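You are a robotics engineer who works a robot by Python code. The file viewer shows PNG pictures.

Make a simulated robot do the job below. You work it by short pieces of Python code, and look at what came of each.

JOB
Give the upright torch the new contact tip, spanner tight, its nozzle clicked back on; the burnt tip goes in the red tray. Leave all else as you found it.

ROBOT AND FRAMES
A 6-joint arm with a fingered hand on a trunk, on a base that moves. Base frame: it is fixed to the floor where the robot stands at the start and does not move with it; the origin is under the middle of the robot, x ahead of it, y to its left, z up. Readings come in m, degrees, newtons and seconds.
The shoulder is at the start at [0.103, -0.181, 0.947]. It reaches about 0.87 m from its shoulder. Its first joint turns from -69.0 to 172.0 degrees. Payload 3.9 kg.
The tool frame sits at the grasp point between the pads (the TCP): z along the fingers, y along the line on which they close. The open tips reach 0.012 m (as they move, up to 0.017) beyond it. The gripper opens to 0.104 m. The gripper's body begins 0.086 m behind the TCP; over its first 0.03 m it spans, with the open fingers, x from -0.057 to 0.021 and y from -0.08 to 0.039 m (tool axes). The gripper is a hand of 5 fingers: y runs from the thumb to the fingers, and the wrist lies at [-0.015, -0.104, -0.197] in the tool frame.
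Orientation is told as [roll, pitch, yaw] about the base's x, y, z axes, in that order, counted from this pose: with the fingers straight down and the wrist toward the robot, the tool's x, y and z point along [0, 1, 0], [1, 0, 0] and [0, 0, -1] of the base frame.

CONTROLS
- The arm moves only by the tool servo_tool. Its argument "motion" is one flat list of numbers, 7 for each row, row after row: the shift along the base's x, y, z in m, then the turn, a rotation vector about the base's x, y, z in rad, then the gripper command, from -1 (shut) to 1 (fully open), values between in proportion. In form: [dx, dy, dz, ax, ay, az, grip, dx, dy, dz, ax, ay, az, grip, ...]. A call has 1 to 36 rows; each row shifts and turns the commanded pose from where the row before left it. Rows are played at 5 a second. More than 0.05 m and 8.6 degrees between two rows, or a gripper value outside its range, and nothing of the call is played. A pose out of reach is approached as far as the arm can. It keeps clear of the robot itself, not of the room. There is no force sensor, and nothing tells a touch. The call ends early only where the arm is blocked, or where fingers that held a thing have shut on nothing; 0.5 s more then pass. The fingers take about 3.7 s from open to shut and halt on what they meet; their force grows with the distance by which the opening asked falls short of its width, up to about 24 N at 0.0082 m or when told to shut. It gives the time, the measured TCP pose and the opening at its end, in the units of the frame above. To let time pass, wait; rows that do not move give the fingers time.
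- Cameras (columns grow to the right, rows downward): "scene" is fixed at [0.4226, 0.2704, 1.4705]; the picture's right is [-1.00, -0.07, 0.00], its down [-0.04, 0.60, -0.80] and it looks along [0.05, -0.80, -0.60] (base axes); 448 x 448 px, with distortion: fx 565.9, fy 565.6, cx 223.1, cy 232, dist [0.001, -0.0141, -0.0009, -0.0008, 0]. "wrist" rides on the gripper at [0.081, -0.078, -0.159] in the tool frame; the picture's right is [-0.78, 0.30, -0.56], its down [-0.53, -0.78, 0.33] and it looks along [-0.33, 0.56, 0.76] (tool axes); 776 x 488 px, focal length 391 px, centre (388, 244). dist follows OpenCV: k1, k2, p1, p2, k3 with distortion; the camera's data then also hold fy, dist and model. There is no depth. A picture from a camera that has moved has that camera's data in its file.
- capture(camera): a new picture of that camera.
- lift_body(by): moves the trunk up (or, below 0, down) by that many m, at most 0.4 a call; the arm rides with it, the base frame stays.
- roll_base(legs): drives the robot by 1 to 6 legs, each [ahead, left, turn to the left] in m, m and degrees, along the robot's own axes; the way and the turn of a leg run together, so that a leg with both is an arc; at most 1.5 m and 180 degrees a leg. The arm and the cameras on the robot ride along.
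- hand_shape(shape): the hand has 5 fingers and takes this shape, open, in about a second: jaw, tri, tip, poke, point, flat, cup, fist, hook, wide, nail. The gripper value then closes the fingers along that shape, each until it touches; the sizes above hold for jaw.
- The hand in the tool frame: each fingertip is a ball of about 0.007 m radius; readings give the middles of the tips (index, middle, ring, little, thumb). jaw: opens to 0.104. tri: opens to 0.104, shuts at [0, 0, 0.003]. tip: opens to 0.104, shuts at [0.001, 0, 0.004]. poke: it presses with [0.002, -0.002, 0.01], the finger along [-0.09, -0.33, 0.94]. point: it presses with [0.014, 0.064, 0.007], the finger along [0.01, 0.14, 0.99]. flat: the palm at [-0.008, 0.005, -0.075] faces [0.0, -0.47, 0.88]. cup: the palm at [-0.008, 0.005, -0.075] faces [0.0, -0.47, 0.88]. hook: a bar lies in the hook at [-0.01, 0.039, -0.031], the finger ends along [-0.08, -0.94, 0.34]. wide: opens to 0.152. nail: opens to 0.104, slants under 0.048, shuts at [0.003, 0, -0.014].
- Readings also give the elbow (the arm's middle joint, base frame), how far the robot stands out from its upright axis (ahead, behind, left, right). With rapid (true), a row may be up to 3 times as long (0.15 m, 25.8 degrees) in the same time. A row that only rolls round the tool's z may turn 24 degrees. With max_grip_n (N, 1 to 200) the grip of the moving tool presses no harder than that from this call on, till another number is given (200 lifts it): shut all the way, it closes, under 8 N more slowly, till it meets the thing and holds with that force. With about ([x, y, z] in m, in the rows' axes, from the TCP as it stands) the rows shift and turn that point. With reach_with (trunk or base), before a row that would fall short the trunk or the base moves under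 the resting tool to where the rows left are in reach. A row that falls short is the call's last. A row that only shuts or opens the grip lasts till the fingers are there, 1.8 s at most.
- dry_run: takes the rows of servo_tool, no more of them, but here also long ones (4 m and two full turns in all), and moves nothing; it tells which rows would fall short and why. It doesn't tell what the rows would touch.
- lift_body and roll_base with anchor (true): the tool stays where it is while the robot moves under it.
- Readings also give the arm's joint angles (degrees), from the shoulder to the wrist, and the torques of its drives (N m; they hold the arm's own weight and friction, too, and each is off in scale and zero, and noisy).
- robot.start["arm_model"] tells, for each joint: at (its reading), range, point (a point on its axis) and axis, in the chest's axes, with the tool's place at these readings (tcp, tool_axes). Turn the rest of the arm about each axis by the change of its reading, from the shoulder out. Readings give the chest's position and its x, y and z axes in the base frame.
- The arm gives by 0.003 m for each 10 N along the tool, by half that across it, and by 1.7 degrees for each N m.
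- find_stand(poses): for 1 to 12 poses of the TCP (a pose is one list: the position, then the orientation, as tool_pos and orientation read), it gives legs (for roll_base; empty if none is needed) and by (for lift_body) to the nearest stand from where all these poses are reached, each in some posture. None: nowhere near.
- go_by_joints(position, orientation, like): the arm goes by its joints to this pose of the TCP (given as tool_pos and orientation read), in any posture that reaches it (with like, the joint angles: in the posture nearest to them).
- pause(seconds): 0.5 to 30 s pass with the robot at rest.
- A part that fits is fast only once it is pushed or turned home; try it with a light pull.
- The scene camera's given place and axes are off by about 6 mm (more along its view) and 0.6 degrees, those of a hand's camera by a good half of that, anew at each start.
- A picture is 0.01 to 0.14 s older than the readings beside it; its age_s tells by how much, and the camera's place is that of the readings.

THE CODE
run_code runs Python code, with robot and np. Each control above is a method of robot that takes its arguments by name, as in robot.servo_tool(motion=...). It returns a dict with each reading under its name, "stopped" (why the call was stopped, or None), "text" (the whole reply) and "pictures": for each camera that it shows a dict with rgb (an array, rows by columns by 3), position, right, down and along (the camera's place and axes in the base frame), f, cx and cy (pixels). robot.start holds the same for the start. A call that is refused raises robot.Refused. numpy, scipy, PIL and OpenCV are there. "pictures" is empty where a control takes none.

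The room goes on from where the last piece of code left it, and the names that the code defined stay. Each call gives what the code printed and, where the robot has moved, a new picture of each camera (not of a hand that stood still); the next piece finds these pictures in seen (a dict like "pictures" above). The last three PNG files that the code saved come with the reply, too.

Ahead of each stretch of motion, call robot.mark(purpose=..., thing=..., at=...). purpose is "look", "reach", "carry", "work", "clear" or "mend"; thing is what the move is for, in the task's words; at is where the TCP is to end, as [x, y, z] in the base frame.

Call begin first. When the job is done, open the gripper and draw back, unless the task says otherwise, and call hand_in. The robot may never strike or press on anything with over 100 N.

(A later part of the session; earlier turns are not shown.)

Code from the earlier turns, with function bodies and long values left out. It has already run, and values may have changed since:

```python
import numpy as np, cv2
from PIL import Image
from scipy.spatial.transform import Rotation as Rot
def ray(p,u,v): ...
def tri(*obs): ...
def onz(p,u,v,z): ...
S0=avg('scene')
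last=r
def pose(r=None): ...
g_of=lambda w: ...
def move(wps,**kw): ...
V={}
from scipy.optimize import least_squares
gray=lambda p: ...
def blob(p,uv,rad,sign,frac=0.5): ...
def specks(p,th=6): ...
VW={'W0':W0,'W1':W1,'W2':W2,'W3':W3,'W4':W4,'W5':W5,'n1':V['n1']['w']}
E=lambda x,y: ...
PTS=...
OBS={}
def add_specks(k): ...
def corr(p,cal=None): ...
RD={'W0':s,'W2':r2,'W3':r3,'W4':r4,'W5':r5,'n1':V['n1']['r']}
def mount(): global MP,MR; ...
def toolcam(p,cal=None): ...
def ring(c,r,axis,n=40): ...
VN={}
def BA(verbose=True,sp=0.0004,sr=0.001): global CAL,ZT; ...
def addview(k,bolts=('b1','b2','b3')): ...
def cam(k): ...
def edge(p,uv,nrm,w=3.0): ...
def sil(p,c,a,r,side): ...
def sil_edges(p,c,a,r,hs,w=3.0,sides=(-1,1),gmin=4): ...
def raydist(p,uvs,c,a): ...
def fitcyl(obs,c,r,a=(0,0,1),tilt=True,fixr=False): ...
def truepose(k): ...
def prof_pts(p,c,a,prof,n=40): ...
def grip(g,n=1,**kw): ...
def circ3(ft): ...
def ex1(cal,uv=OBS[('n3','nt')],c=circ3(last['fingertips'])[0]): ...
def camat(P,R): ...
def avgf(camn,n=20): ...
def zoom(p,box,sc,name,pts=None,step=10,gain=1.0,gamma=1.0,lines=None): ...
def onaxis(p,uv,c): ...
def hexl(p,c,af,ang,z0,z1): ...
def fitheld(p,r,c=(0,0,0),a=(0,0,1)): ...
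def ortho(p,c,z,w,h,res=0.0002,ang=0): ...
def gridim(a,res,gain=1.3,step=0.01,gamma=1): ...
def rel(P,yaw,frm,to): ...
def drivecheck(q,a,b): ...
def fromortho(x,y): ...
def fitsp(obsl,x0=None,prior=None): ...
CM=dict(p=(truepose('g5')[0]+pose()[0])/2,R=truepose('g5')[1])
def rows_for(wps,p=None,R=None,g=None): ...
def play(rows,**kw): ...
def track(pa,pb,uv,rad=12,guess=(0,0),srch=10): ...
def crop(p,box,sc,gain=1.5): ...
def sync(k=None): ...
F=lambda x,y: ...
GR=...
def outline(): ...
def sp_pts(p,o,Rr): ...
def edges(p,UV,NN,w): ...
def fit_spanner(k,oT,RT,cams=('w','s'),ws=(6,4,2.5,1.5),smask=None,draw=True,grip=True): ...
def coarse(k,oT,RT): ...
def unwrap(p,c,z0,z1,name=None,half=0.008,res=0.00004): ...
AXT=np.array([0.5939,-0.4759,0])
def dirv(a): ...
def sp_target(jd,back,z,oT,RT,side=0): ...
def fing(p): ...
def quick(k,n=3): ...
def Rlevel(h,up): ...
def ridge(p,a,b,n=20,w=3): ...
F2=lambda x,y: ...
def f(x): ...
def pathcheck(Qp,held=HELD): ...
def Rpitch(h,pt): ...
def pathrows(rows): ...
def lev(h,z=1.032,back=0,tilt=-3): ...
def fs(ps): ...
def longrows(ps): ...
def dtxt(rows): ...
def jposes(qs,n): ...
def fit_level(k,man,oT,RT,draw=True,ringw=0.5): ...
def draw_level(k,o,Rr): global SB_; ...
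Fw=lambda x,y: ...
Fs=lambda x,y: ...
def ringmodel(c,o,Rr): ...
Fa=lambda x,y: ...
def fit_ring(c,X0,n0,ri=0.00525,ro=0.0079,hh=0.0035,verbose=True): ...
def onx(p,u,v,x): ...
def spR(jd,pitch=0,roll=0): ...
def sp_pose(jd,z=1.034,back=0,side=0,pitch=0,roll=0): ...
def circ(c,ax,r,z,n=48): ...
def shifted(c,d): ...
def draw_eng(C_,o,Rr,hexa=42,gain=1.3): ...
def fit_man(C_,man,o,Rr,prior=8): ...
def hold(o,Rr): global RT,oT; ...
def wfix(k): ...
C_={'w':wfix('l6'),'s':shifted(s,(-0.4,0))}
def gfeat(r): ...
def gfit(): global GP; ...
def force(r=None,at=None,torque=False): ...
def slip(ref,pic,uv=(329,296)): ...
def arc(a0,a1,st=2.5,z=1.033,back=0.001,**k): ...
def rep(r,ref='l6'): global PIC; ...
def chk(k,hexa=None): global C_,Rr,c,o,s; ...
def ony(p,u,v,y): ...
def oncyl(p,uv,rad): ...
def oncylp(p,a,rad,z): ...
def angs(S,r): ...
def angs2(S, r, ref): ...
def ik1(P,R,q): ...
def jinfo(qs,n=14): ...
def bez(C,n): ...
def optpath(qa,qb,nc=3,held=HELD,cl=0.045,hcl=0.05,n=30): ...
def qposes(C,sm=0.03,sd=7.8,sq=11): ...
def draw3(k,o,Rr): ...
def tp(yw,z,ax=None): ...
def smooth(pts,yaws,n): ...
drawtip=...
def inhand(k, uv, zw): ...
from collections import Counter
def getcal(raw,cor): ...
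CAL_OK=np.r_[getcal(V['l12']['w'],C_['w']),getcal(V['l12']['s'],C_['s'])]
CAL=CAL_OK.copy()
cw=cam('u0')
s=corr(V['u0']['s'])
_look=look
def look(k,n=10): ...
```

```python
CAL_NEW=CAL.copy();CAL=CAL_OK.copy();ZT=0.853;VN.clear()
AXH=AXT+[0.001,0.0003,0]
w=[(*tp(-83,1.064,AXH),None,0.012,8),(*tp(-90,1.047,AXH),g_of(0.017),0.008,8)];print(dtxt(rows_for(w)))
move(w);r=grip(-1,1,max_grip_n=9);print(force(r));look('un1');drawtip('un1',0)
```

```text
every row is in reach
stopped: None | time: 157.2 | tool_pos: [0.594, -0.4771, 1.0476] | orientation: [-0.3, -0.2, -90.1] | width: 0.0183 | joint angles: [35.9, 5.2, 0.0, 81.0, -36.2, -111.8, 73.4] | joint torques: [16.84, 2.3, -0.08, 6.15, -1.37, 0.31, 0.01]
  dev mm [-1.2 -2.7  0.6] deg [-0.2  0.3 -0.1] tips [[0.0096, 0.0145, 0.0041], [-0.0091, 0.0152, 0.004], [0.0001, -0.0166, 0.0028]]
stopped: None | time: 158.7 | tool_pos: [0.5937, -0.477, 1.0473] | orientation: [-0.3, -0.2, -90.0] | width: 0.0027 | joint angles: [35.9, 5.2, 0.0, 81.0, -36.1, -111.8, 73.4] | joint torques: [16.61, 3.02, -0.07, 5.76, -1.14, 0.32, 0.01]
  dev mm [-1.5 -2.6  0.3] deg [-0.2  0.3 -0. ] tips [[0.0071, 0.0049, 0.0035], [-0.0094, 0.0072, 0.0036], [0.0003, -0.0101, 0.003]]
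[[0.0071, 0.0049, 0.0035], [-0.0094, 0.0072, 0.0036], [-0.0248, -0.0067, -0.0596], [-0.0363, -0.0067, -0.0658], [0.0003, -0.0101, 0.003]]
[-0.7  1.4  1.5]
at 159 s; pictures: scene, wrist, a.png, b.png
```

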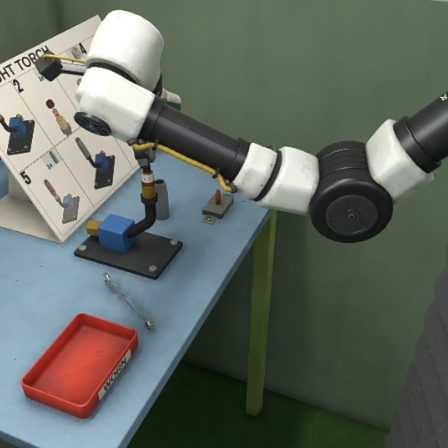

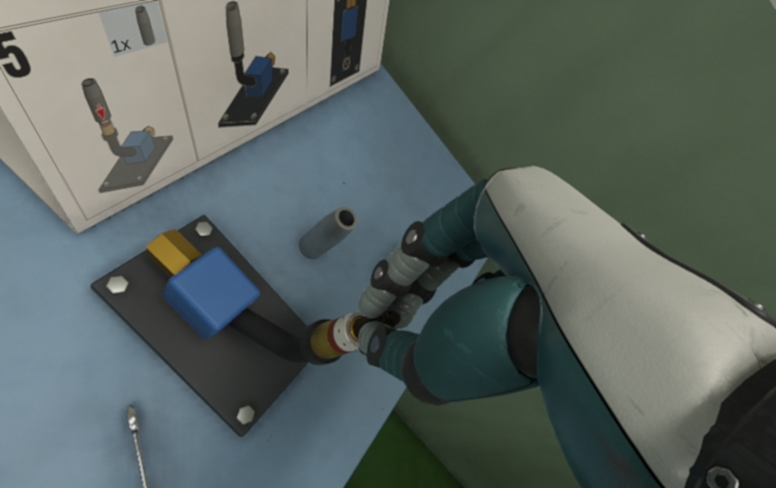

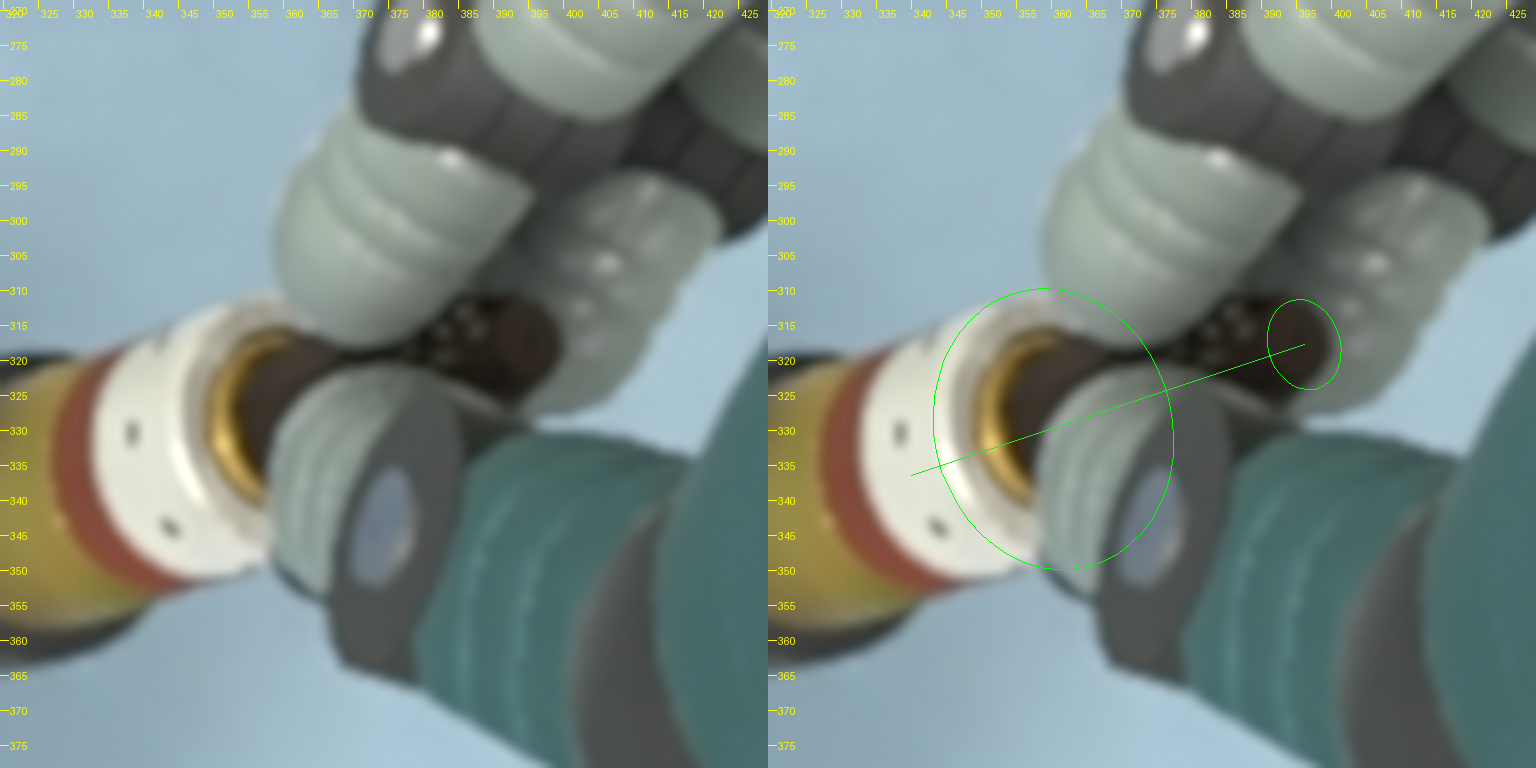

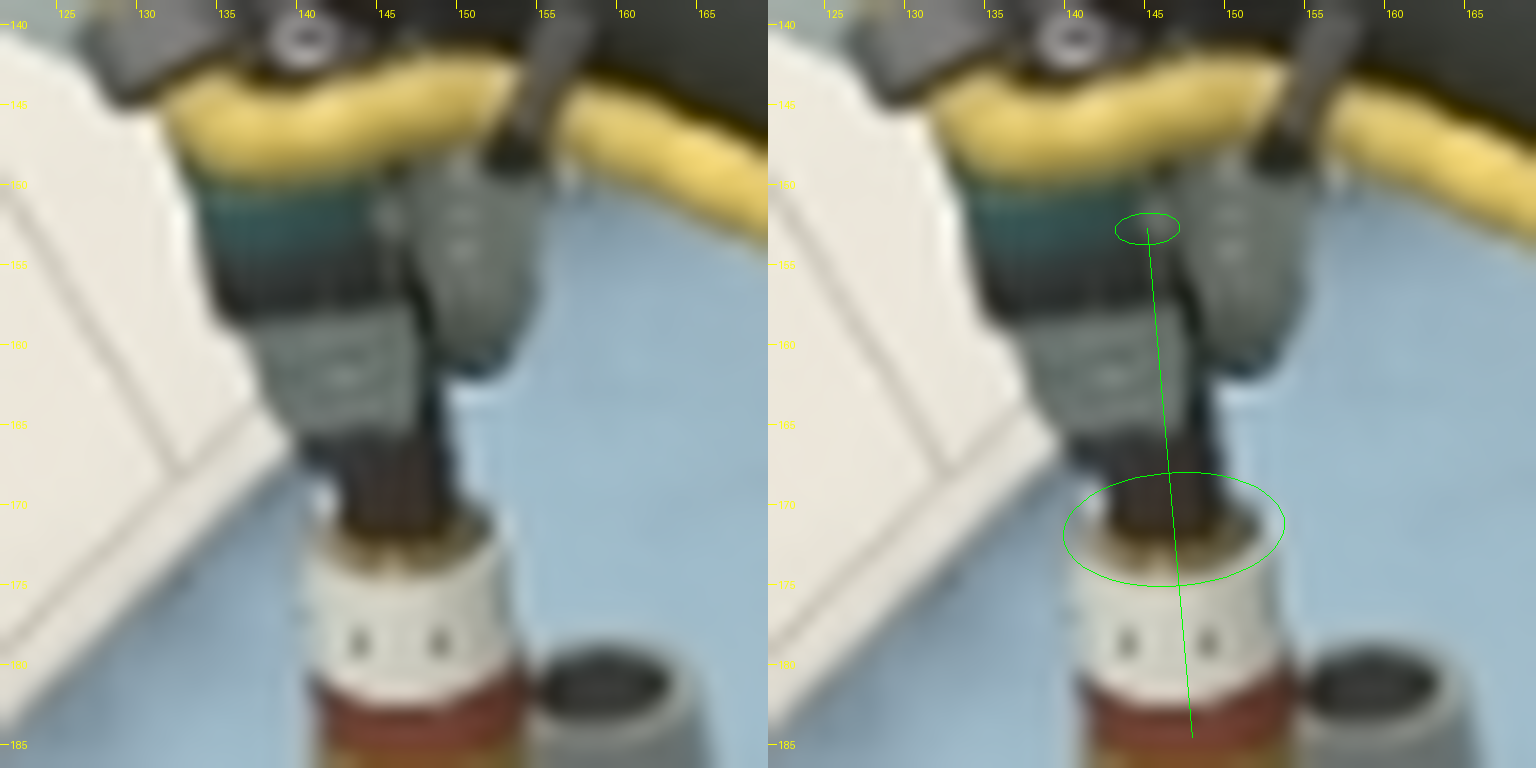

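```python
def vcentre(r,dt=0.0007):
    T=np.array(r['fingertips'])[[0,1,4],:2];x=least_squares(lambda x:np.linalg.norm(T-x[:2],axis=1)-x[2]-[0,0,dt],[0,0,.01]).x;return np.r_[x[:2],0],x[2]
print(vcentre(last),CM['R'].T@inhand('un1',(394.3,317.3),1.056),CM['R'].T@inhand('un1',(360.5,330),1.0235))
GV=np.array([-0.0012,0.0005,0]);AXH=(CM['p']+CM['R']@GV)*[1,1,0];print(AXH)
def spin(y0,y1,z0,z1,st=19,ax=None):
    n=int(np.ceil(abs(y1-y0)/st));return [tp(y,z,AXH if ax is None else ax) for y,z in zip(np.linspace(y0,y1,n+1)[1:],np.linspace(z0,z1,n+1)[1:])]
rows=longrows(spin(-90,82,1.047,1.0482));print(dtxt(rows))
robot.mark(purpose='work',thing='burnt tip',at=tp(82,1.048,AXH)[0].round(3).tolist())
r=play(rows);print(force(r),vcentre(r));look('un2');drawtip('un2',0)
```

```text
(array([-0.00193205,  0.00043962,  0.        ]), np.float64(0.010073378409175009)) [-0.00164071  0.00148606 -0.0087296 ] [-0.00243852  0.00132819  0.0237704 ]
[ 0.594  -0.4749  0.    ]
every row is in reach
stopped: None | time: 161.1 | tool_pos: [0.5917, -0.4762, 1.047] | orientation: [0.1, -0.5, 82.1] | width: 0.0007 | joint angles: [40.8, 34.4, 0.0, 75.5, 69.9, -112.0, -71.6] | joint torques: [16.43, 6.14, -0.16, 6.05, 0.57, 0.21, 0.01]
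  dev mm [-1.  -1.  -1.2] deg [0.5 0.  0.1] tips [[0.0079, 0.003, 0.003], [-0.009, 0.0061, 0.0045], [0.0016, -0.0098, 0.0035]]
[ 0.3 -2.7 -0.2] (array([-0.00135633,  0.00015419,  0.        ]), np.float64(0.009683920398963554))
at 161 s; pictures: scene, wrist, a.png, b.png
```

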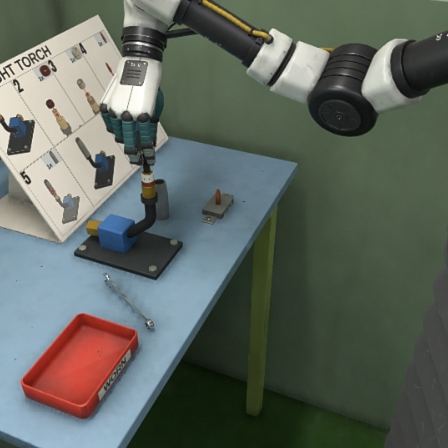

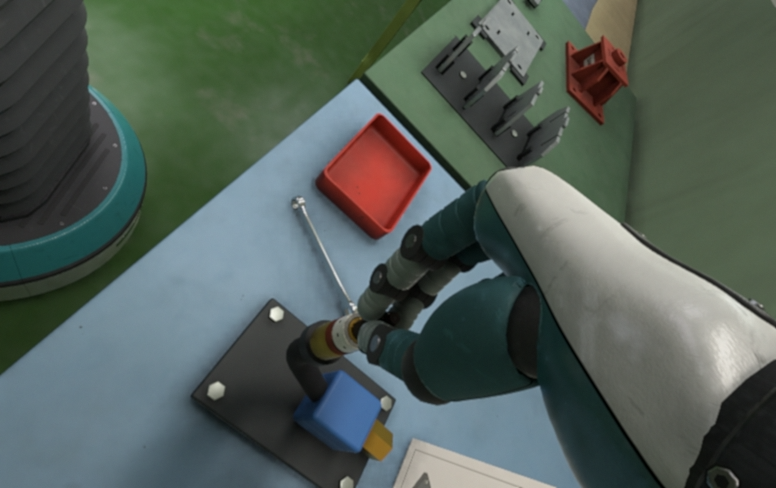

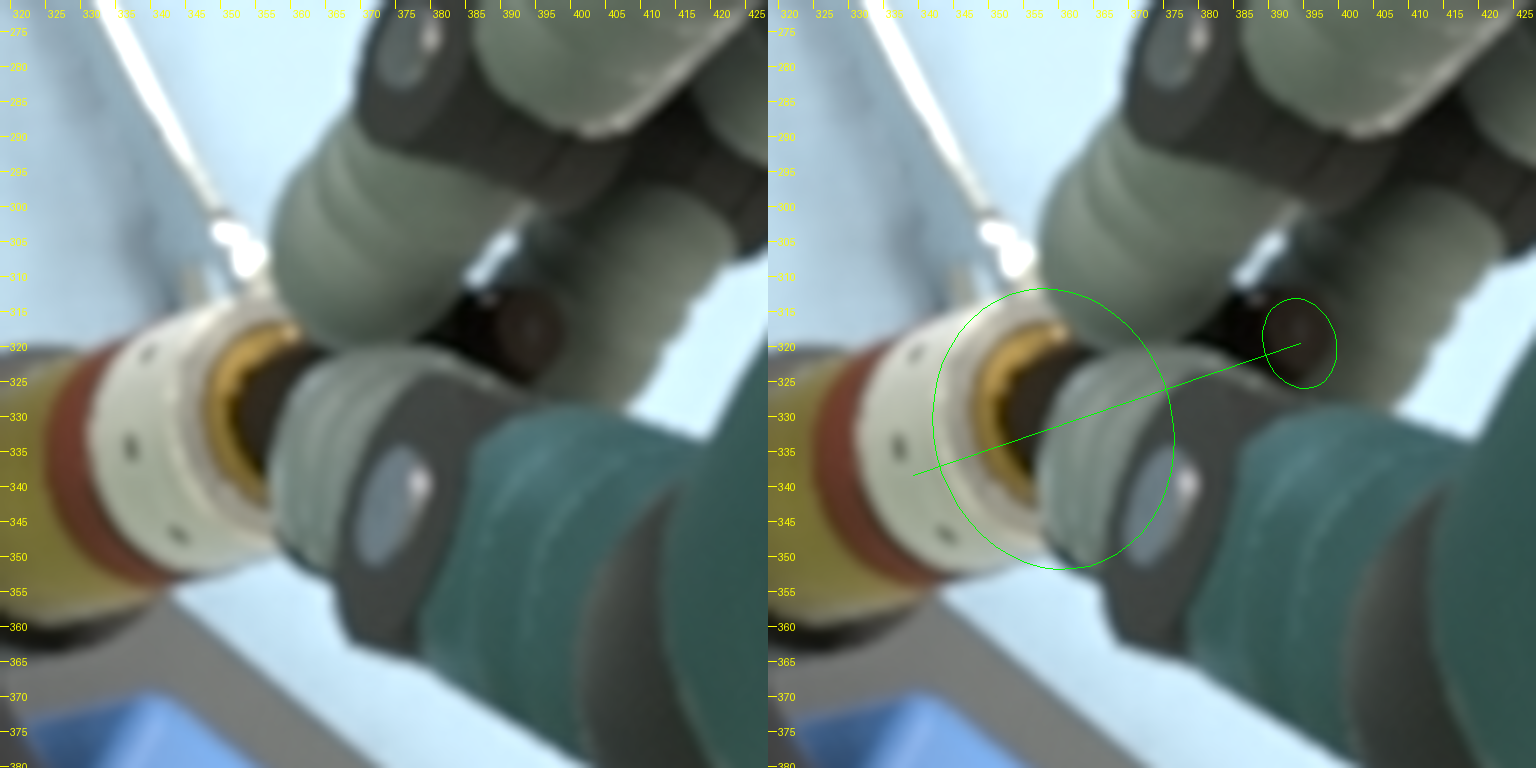

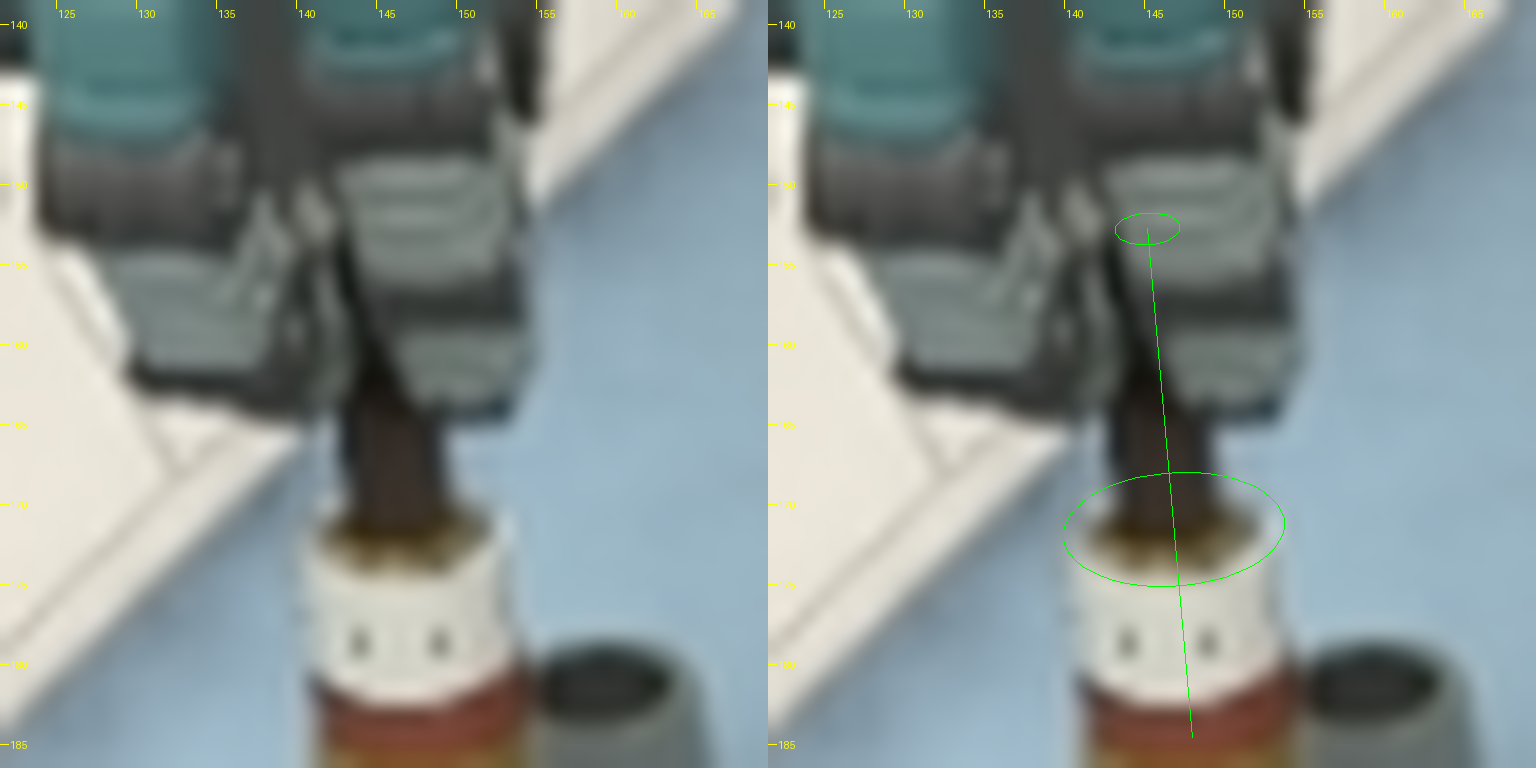

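```python
ims=[]
for k in('un1','un2'):
    zoom(VW[k],(340,300,405,345),13,'a.png',gain=3.2,gamma=.8,step=5);a=np.array(Image.open('a.png'));ims.append(a)
Image.fromarray(np.vstack(ims)).save('a.png')
# card picture of the tip
for k in('l4','l6','l7'):pass
zoom(V['u0']['w'],(300,300,370,360),14,'b.png',gain=2.4,gamma=.9,step=5)
zoom(S0,(85,22,135,100),14,'c.png',gain=1.0,step=5)
```

```text
at 161 s; pictures: a.png, b.png, c.png
```

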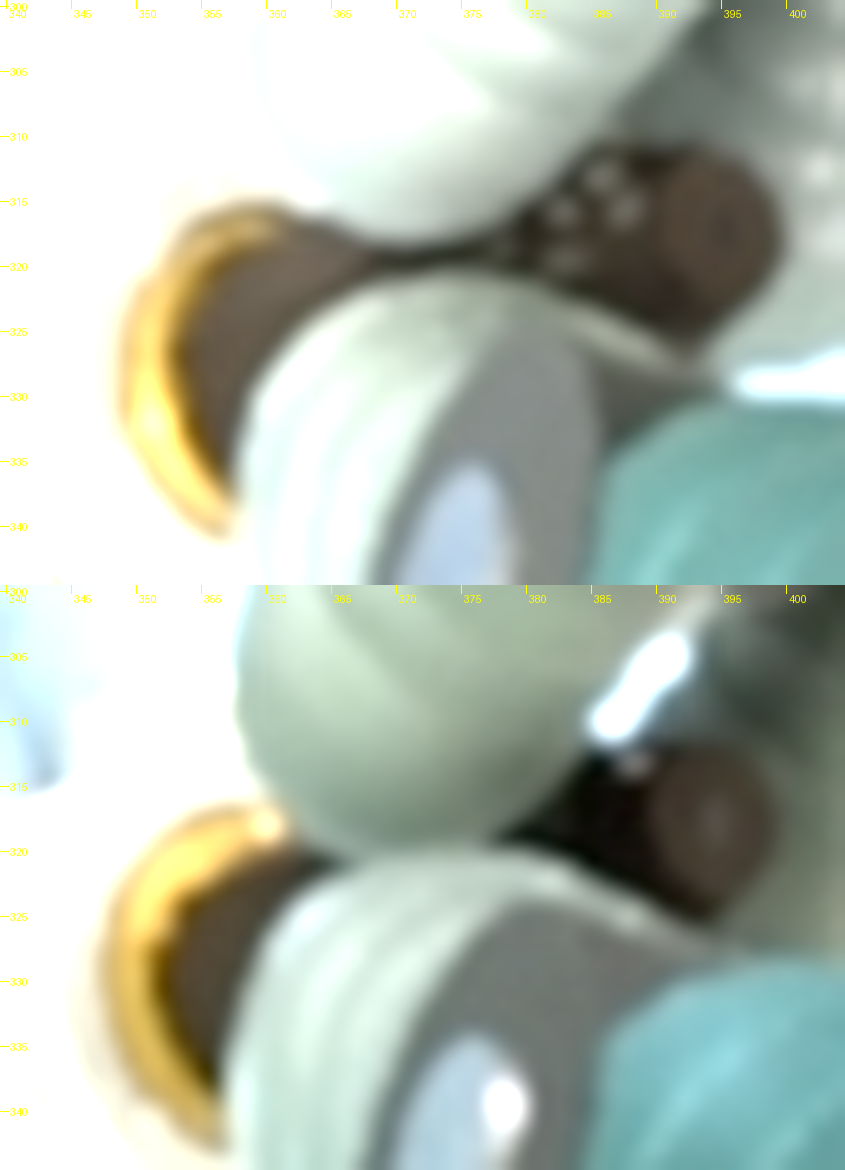

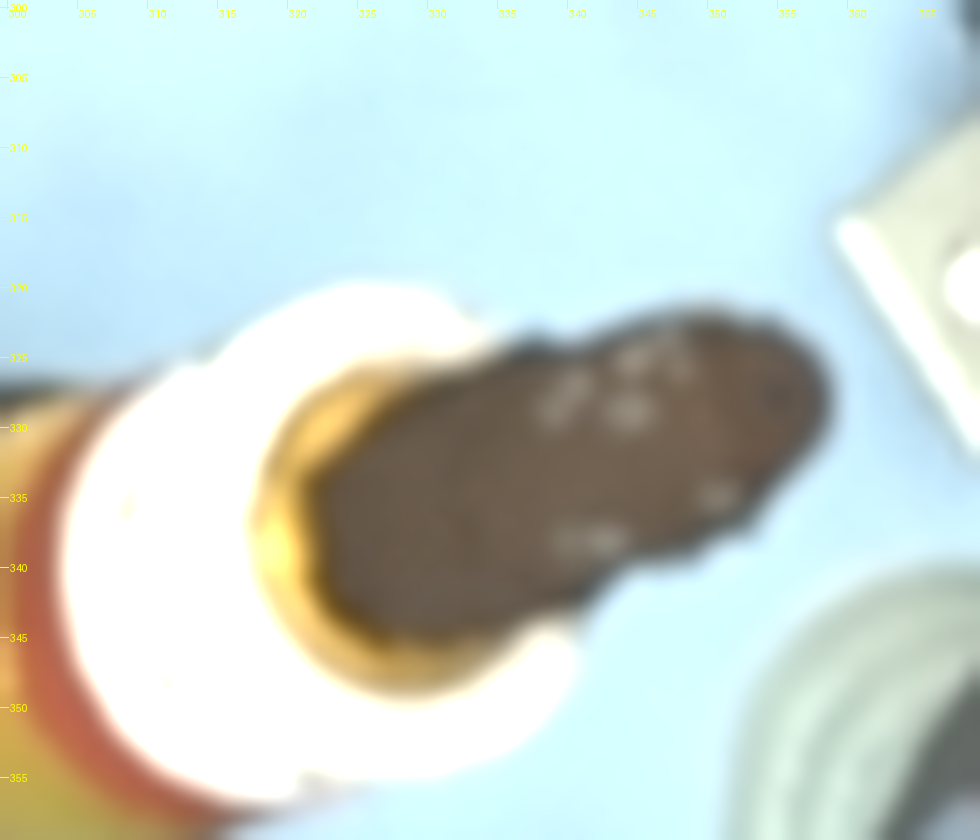

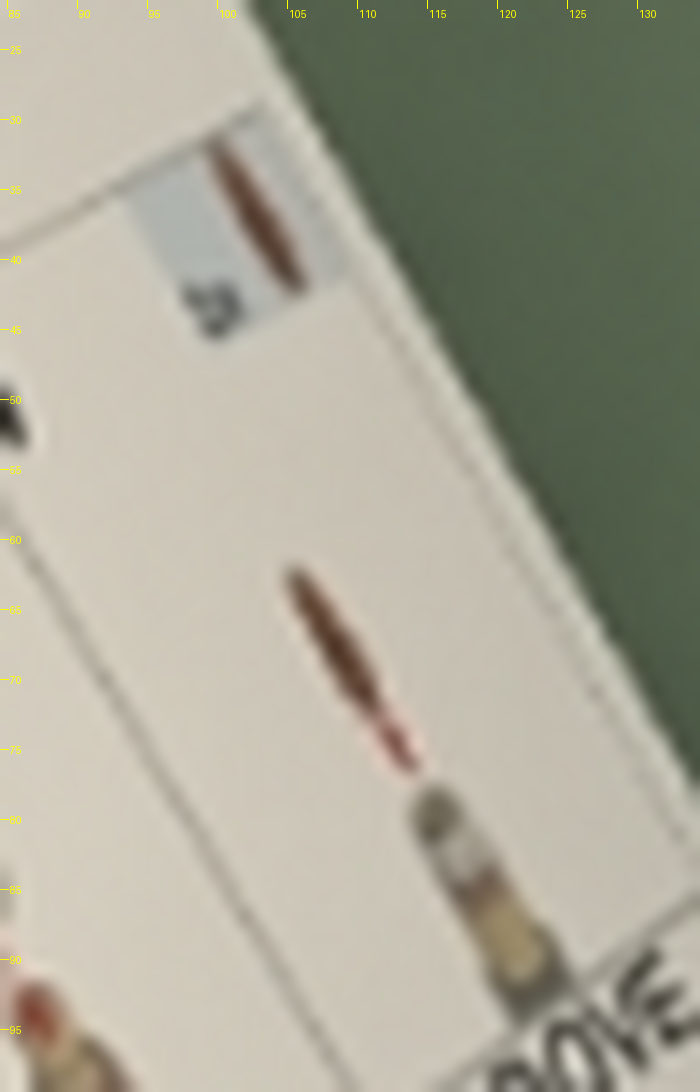

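```python
def seq(items):
    # items: ('g',value) or list of poses
    p,R,g=CM['p'],CM['R'],GR;rows=[]
    for it in items:
        if it[0]=='g':g=it[1];rows.append([0,0,0,0,0,0,g])
        else:
            for P,Rn in it:rows.append([*(np.array(P)-p),*Rot.from_matrix(Rn@R.T).as_rotvec(),g]);p,R=np.array(P),Rn
    return np.array(rows)
def rise(k,ref='un2'):
    def tr(uv,rad):
        a=dict(VW[ref],rgb=np.minimum(VW[ref]['rgb'],45));b=dict(VW[k],rgb=np.minimum(VW[k]['rgb'],45));return track(a,b,uv,rad,srch=8)
    n,q=tr((393.5,317.8),6);d,q2=track(VW[ref],VW[k],(333,335),15,srch=12);print('nose',n.round(1),q,'diffuser',d.round(1),q2,'rise mm',(n@[.94,-.33]/1.25-d@[.94,-.33]/0.9).round(1))
ZG=1.047
r=play(seq([('g',g_of(0.019)),spin(82,-90,CM['p'][2],ZG,22),('g',-1),spin(-90,82,ZG,ZG+0.003)]),max_grip_n=12);print(force(r),vcentre(r));look('un3');rise('un3');drawtip('un3',0,gain=2.4)
```

```text
stopped: None | time: 167.4 | tool_pos: [0.5914, -0.4767, 1.0466] | orientation: [0.1, -0.2, 82.3] | width: 0.0 | joint angles: [40.7, 34.3, 0.0, 75.7, 69.8, -112.1, -71.6] | joint torques: [18.89, 6.57, -0.04, 7.14, 0.83, 0.45, 0.06]
  dev mm [-1.3 -1.5 -3.4] deg [0.2 0.1 0.3] tips [[0.0083, 0.0042, 0.0025], [-0.0088, 0.0068, 0.0052], [0.0006, -0.0087, 0.0033]]
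[-0.3 -2.8 -4.8] (array([-0.00086425,  0.0014601 ,  0.        ]), np.float64(0.009565071422804024))
nose [ 1.4 -0.9] 0.79 diffuser [ 1.1 -1.2] 0.99 rise mm -0.3
at 167 s; pictures: scene, wrist, a.png, b.png
```

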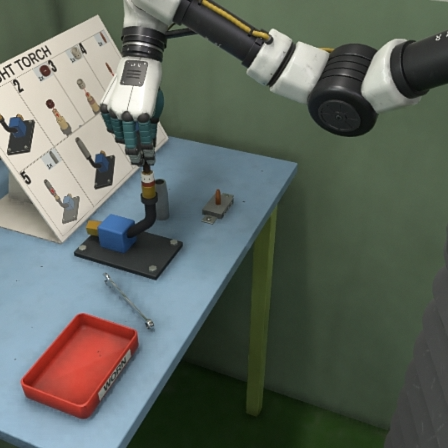

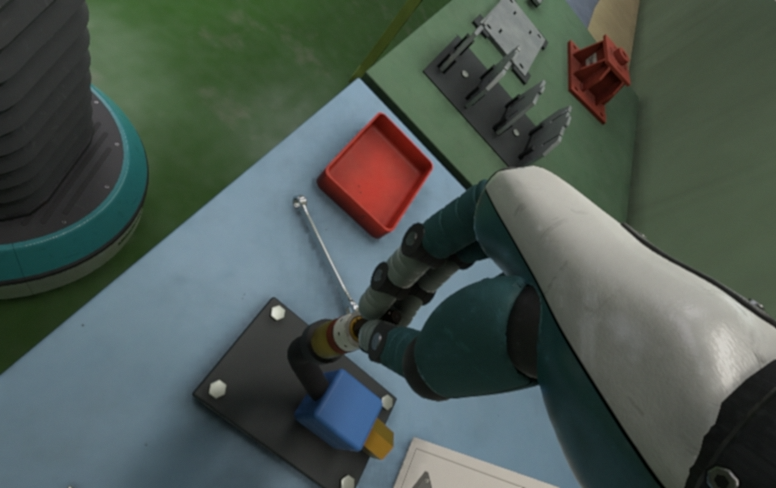

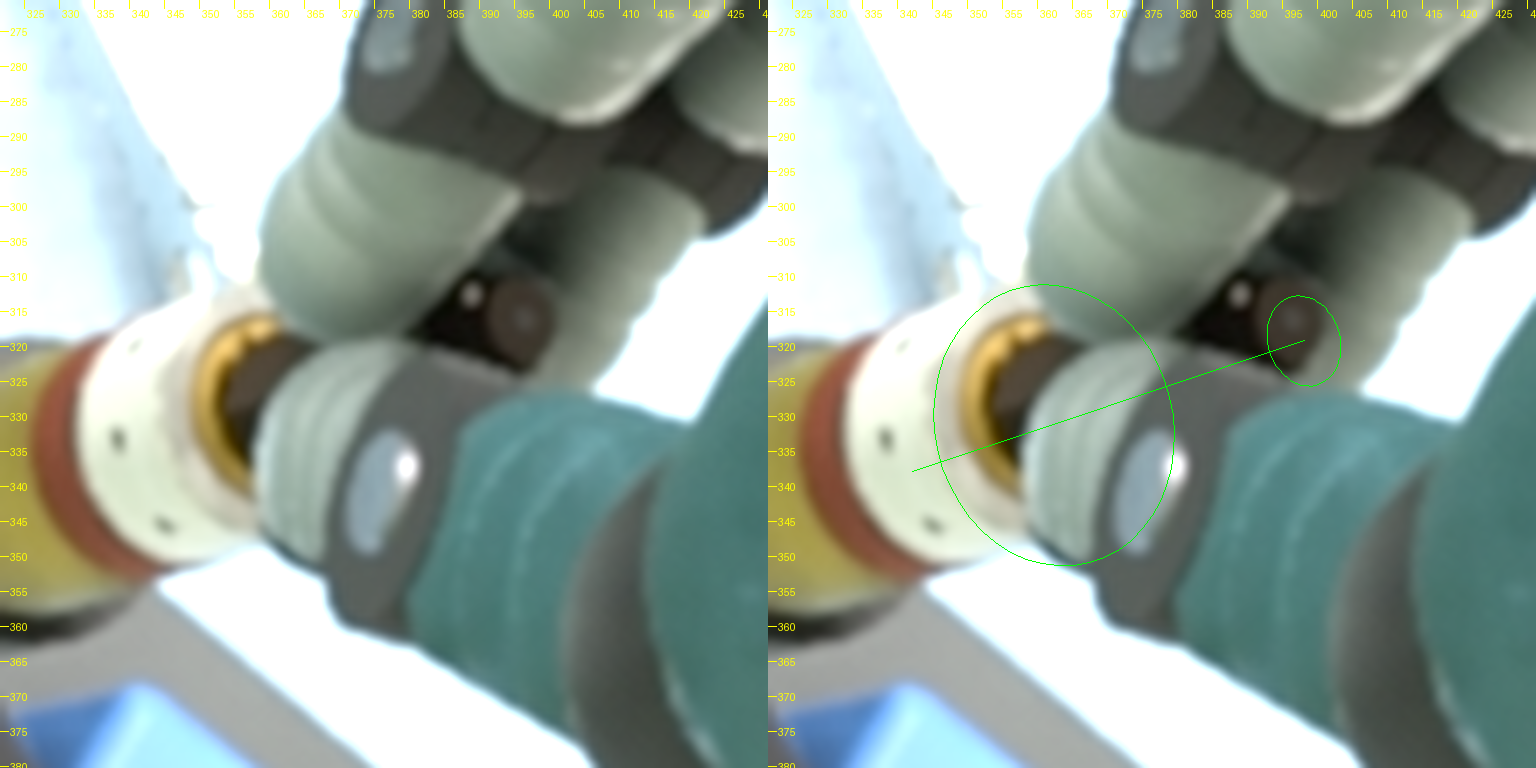

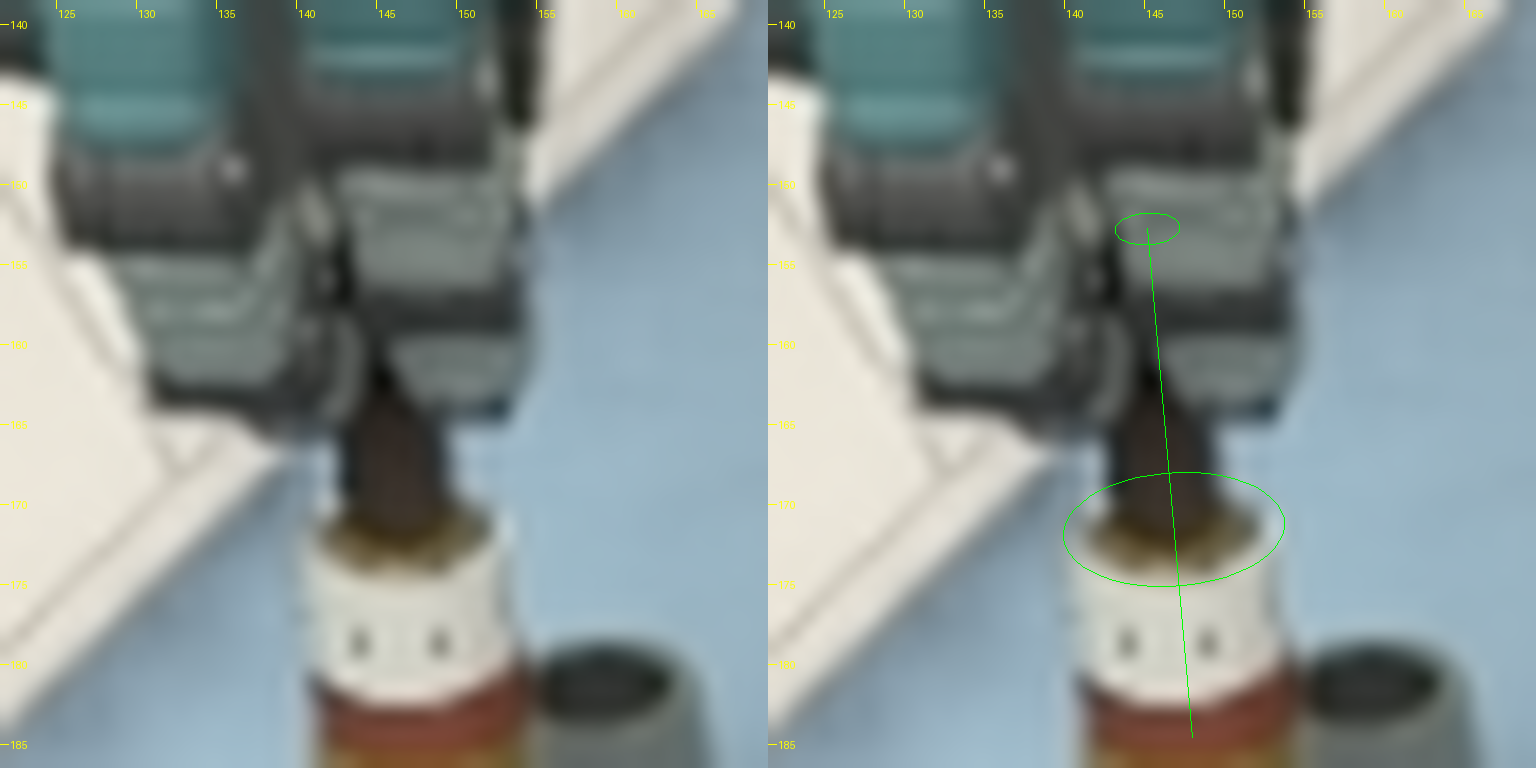

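```python
AXH=AXH+[0,-0.0004,0]
r=play(seq([('g',g_of(0.019)),spin(82,4,CM['p'][2],1.049,20)]));look('un4');drawtip('un4',0,gain=2.2)
ims=[]
for k in('l4','u0','un2','un3','un4'):
    zoom(V[k]['s'],(137,146,157,184),18,'c.png',gain=1.5,gamma=.8,step=5);ims.append(np.array(Image.open('c.png')))
Image.fromarray(np.hstack(ims)).save('c.png')
```

```text
stopped: None | time: 169.6 | tool_pos: [0.5919, -0.4754, 1.0502] | orientation: [0.1, -0.2, 4.1] | width: 0.0198 | joint angles: [17.5, 34.3, 0.0, 109.1, 33.4, -86.0, 8.6] | joint torques: [12.61, 8.25, -0.05, 5.46, -0.79, 0.67, -0.07]
  dev mm [-1.5 -1.3  1.2] deg [ 0.1 -0.2  0.1] tips [[0.0091, 0.0162, 0.0044], [-0.0082, 0.0158, 0.0039], [-0.0002, -0.0177, 0.0031]]
at 170 s; pictures: scene, wrist, a.png, b.png, c.png
```

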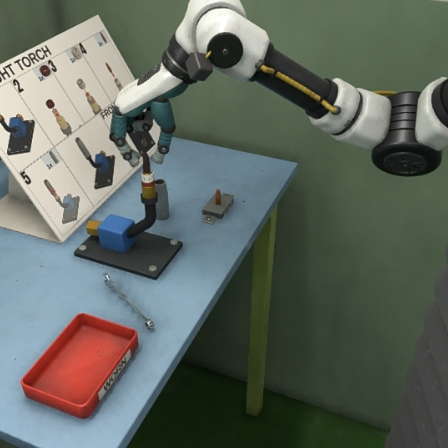

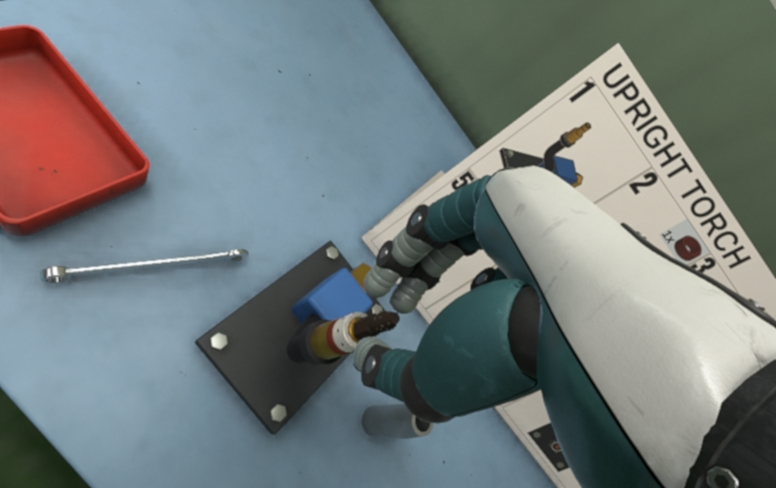

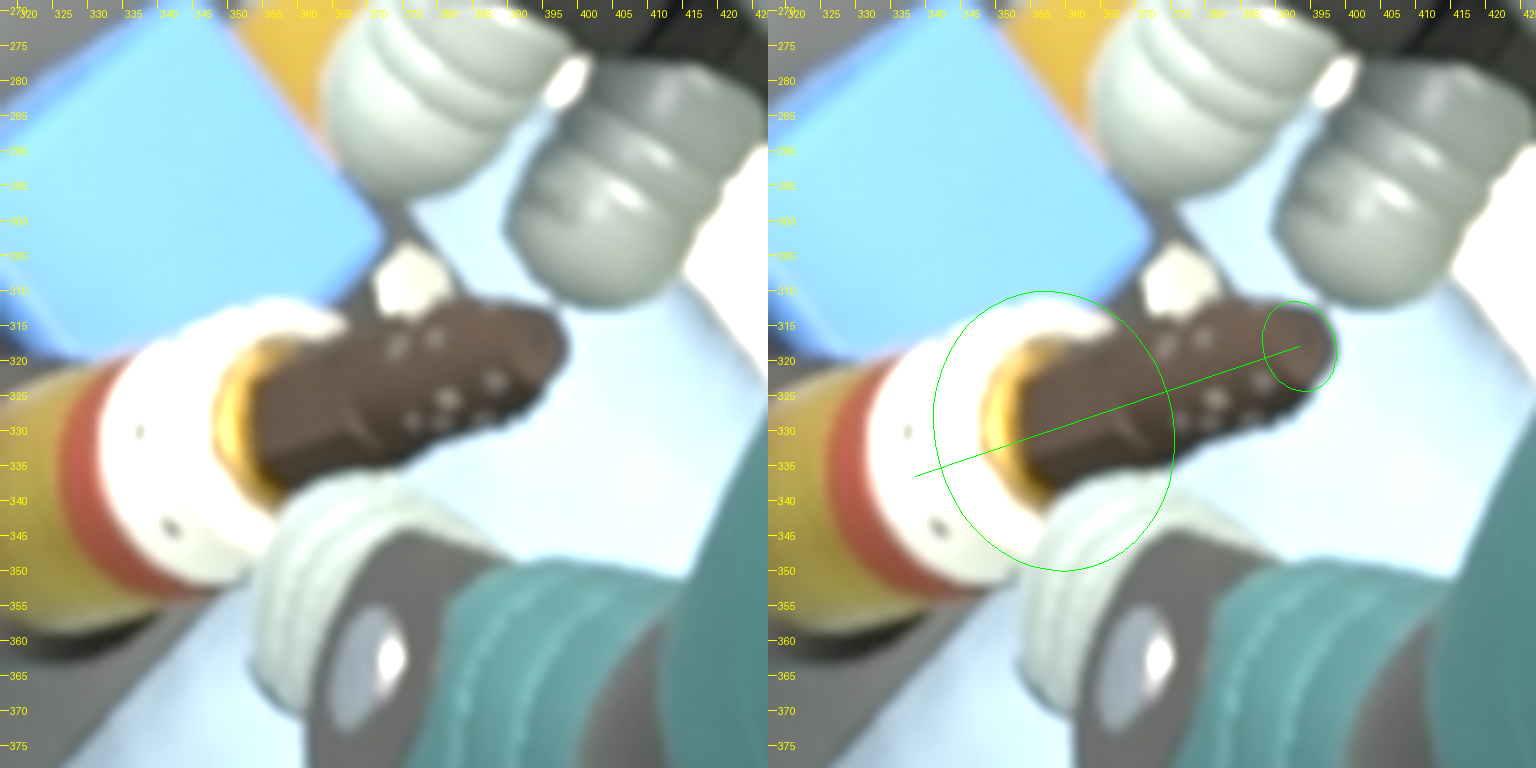

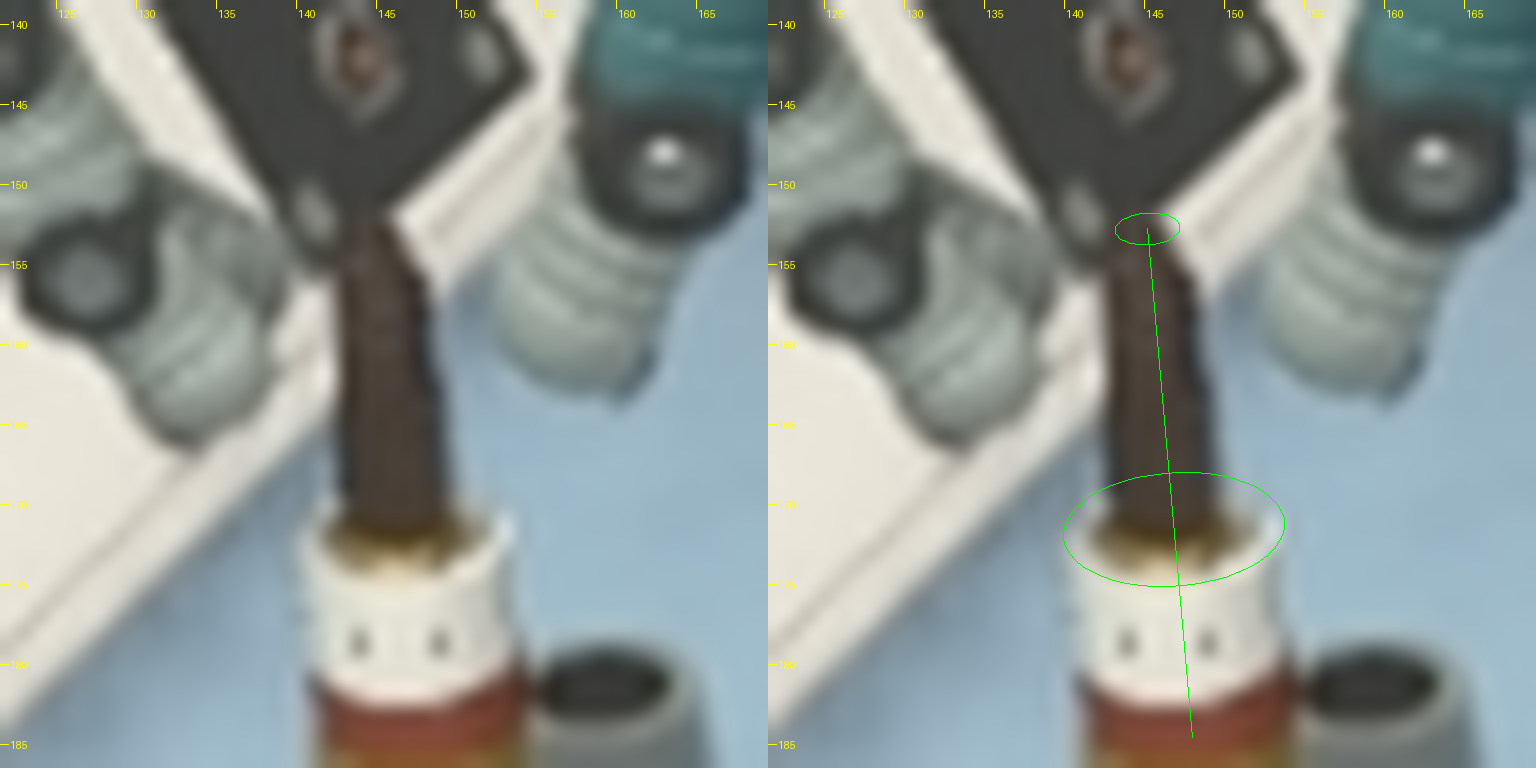

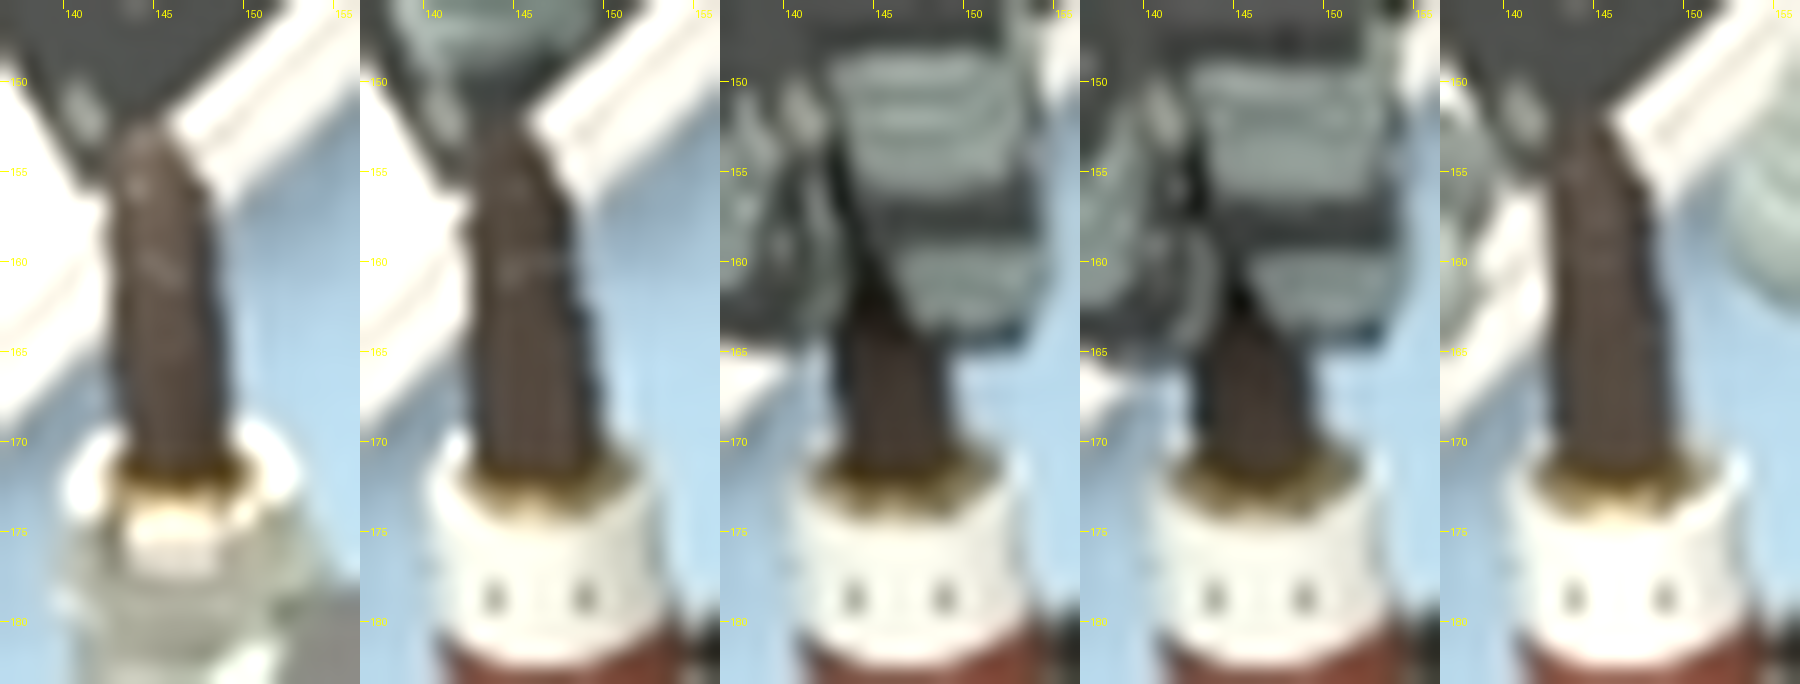

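```python
def spots(k,top,uvs):
    c_=corr(VW[k]);X=onz(c_,*top,1.056);out=[]
    for uv in uvs:
        o_,d=ray(c_,*uv);a=(o_-X)[:2];e=d[:2];D=(a@e)**2-(e@e)*(a@a-0.0046**2);t=(-(a@e)-np.sqrt(max(D,0)))/(e@e);Y=o_+t*d-X;out.append((int(np.degrees(np.arctan2(Y[1],Y[0]))%360),round(float(Y[2])*1000,1)))
    return out
print(spots('u0',(354.6,328),[(338.8,329),(340.7,327),(344.3,328.8),(344.7,325.2),(347,323.5),(348.2,325.7),(340,338),(342.8,338),(350.7,335)]))
print(spots('un1',(395,317.3),[(378.4,318.5),(383,319.4),(383,315.8),(386,313.2),(387.6,315.8)]))
print(spots('un4',(393.7,318),[(374,318.3),(379.3,316.7),(381.3,325.4),(388,323),(376,328.6),(380.5,329),(386.5,328.3)]))
```

```text
[(23, -9.3), (13, -7.5), (35, -2.9), (10, -3.1), (2, -1.0), (24, 1.4), (85, -11.2), (92, -8.8), (89, 0.4)]
[(17, -7.2), (32, -3.3), (11, -3.3), (0, -1.1), (21, 0.6)]
[(99, -10.4), (101, -5.5), (155, -5.2), (154, 0.5), (164, -10.7), (176, -8.0), (186, -3.9)]
at 170 s; pictures: none, as the robot has not moved
```

```python
ZG=1.048;YW=4;NS=2
def stroke():
    global ZG,YW,NS
    it=([('g',g_of(0.018))] if GR<-0.9 else [])+[spin(YW,-95,CM['p'][2],ZG,22.5),('g',-1),spin(-95,83,ZG,ZG+0.003,20)]
    r=play(seq(it));YW=83;NS+=1;F=force(r);k='us%d'%NS;look(k,5);print(NS,F,vcentre(r));rise(k);ZG+=0.0005
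    return r['stopped'] or F[2]>-2.0
for i in range(3):
    if stroke():break
drawtip('us%d'%NS,0,gain=2.4)
```

```text
stopped: None | time: 174.3 | tool_pos: [0.5908, -0.4772, 1.0486] | orientation: [-0.2, -0.2, 83.1] | width: 0.0015 | joint angles: [41.0, 34.3, 0.0, 75.4, 69.6, -112.4, -72.7] | joint torques: [20.58, 8.6, -0.19, 7.62, 0.66, 0.98, -0.09]
  dev mm [-1.9 -1.5 -2.4] deg [ 0.2 -0.2  0.1] tips [[0.008, 0.0047, 0.0022], [-0.0086, 0.007, 0.0052], [0.0006, -0.0095, 0.0022]]
3 [-2.6 -0.3 -7.6] (array([-0.0009918,  0.000857 ,  0.       ]), np.float64(0.009778607695001234))
nose [-2.6 -3.9] 0.8 diffuser [-0.1 -2.7] 0.99 rise mm -1.8
stopped: None | time: 180.6 | tool_pos: [0.5927, -0.4786, 1.048] | orientation: [-0.2, -0.4, 83.4] | width: 0.0021 | joint angles: [41.4, 34.1, 0.0, 74.8, 69.5, -112.6, -73.0] | joint torques: [19.75, 6.77, -0.11, 7.46, 0.8, 0.61, -0.02]
  dev mm [-0.  -2.9 -3.5] deg [ 0.4 -0.2  0.4] tips [[0.0079, 0.0055, 0.0034], [-0.0089, 0.0038, 0.0035], [0.0039, -0.0071, 0.0017]]
4 [-1.1 -2.3 -5.9] (array([-0.00019672,  0.00165292,  0.        ]), np.float64(0.008964203350308344))
nose [ 7.3 -6.6] 0.77 diffuser [-0.7 -3.4] 0.99 rise mm 6.7
stopped: None | time: 186.9 | tool_pos: [0.593, -0.4773, 1.049] | orientation: [-0.1, 0.0, 82.7] | width: 0.0017 | joint angles: [41.1, 34.1, 0.0, 75.5, 69.2, -112.5, -72.2] | joint torques: [17.67, 6.75, -0.19, 7.29, 0.69, 0.33, 0.02]
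  dev mm [ 0.3 -1.6 -3. ] deg [-0.  -0.1 -0.3] tips [[0.0085, 0.0044, 0.0029], [-0.009, 0.0079, 0.0039], [0.0005, -0.0081, 0.0027]]
5 [ 0.2 -2.4 -3.4] (array([-0.00102898,  0.00225512,  0.        ]), np.float64(0.009767389824831604))
nose [-1.2 -3.7] 0.84 diffuser [-0.5 -2.9] 0.99 rise mm -0.5
at 187 s; pictures: scene, wrist, a.png, b.png
```

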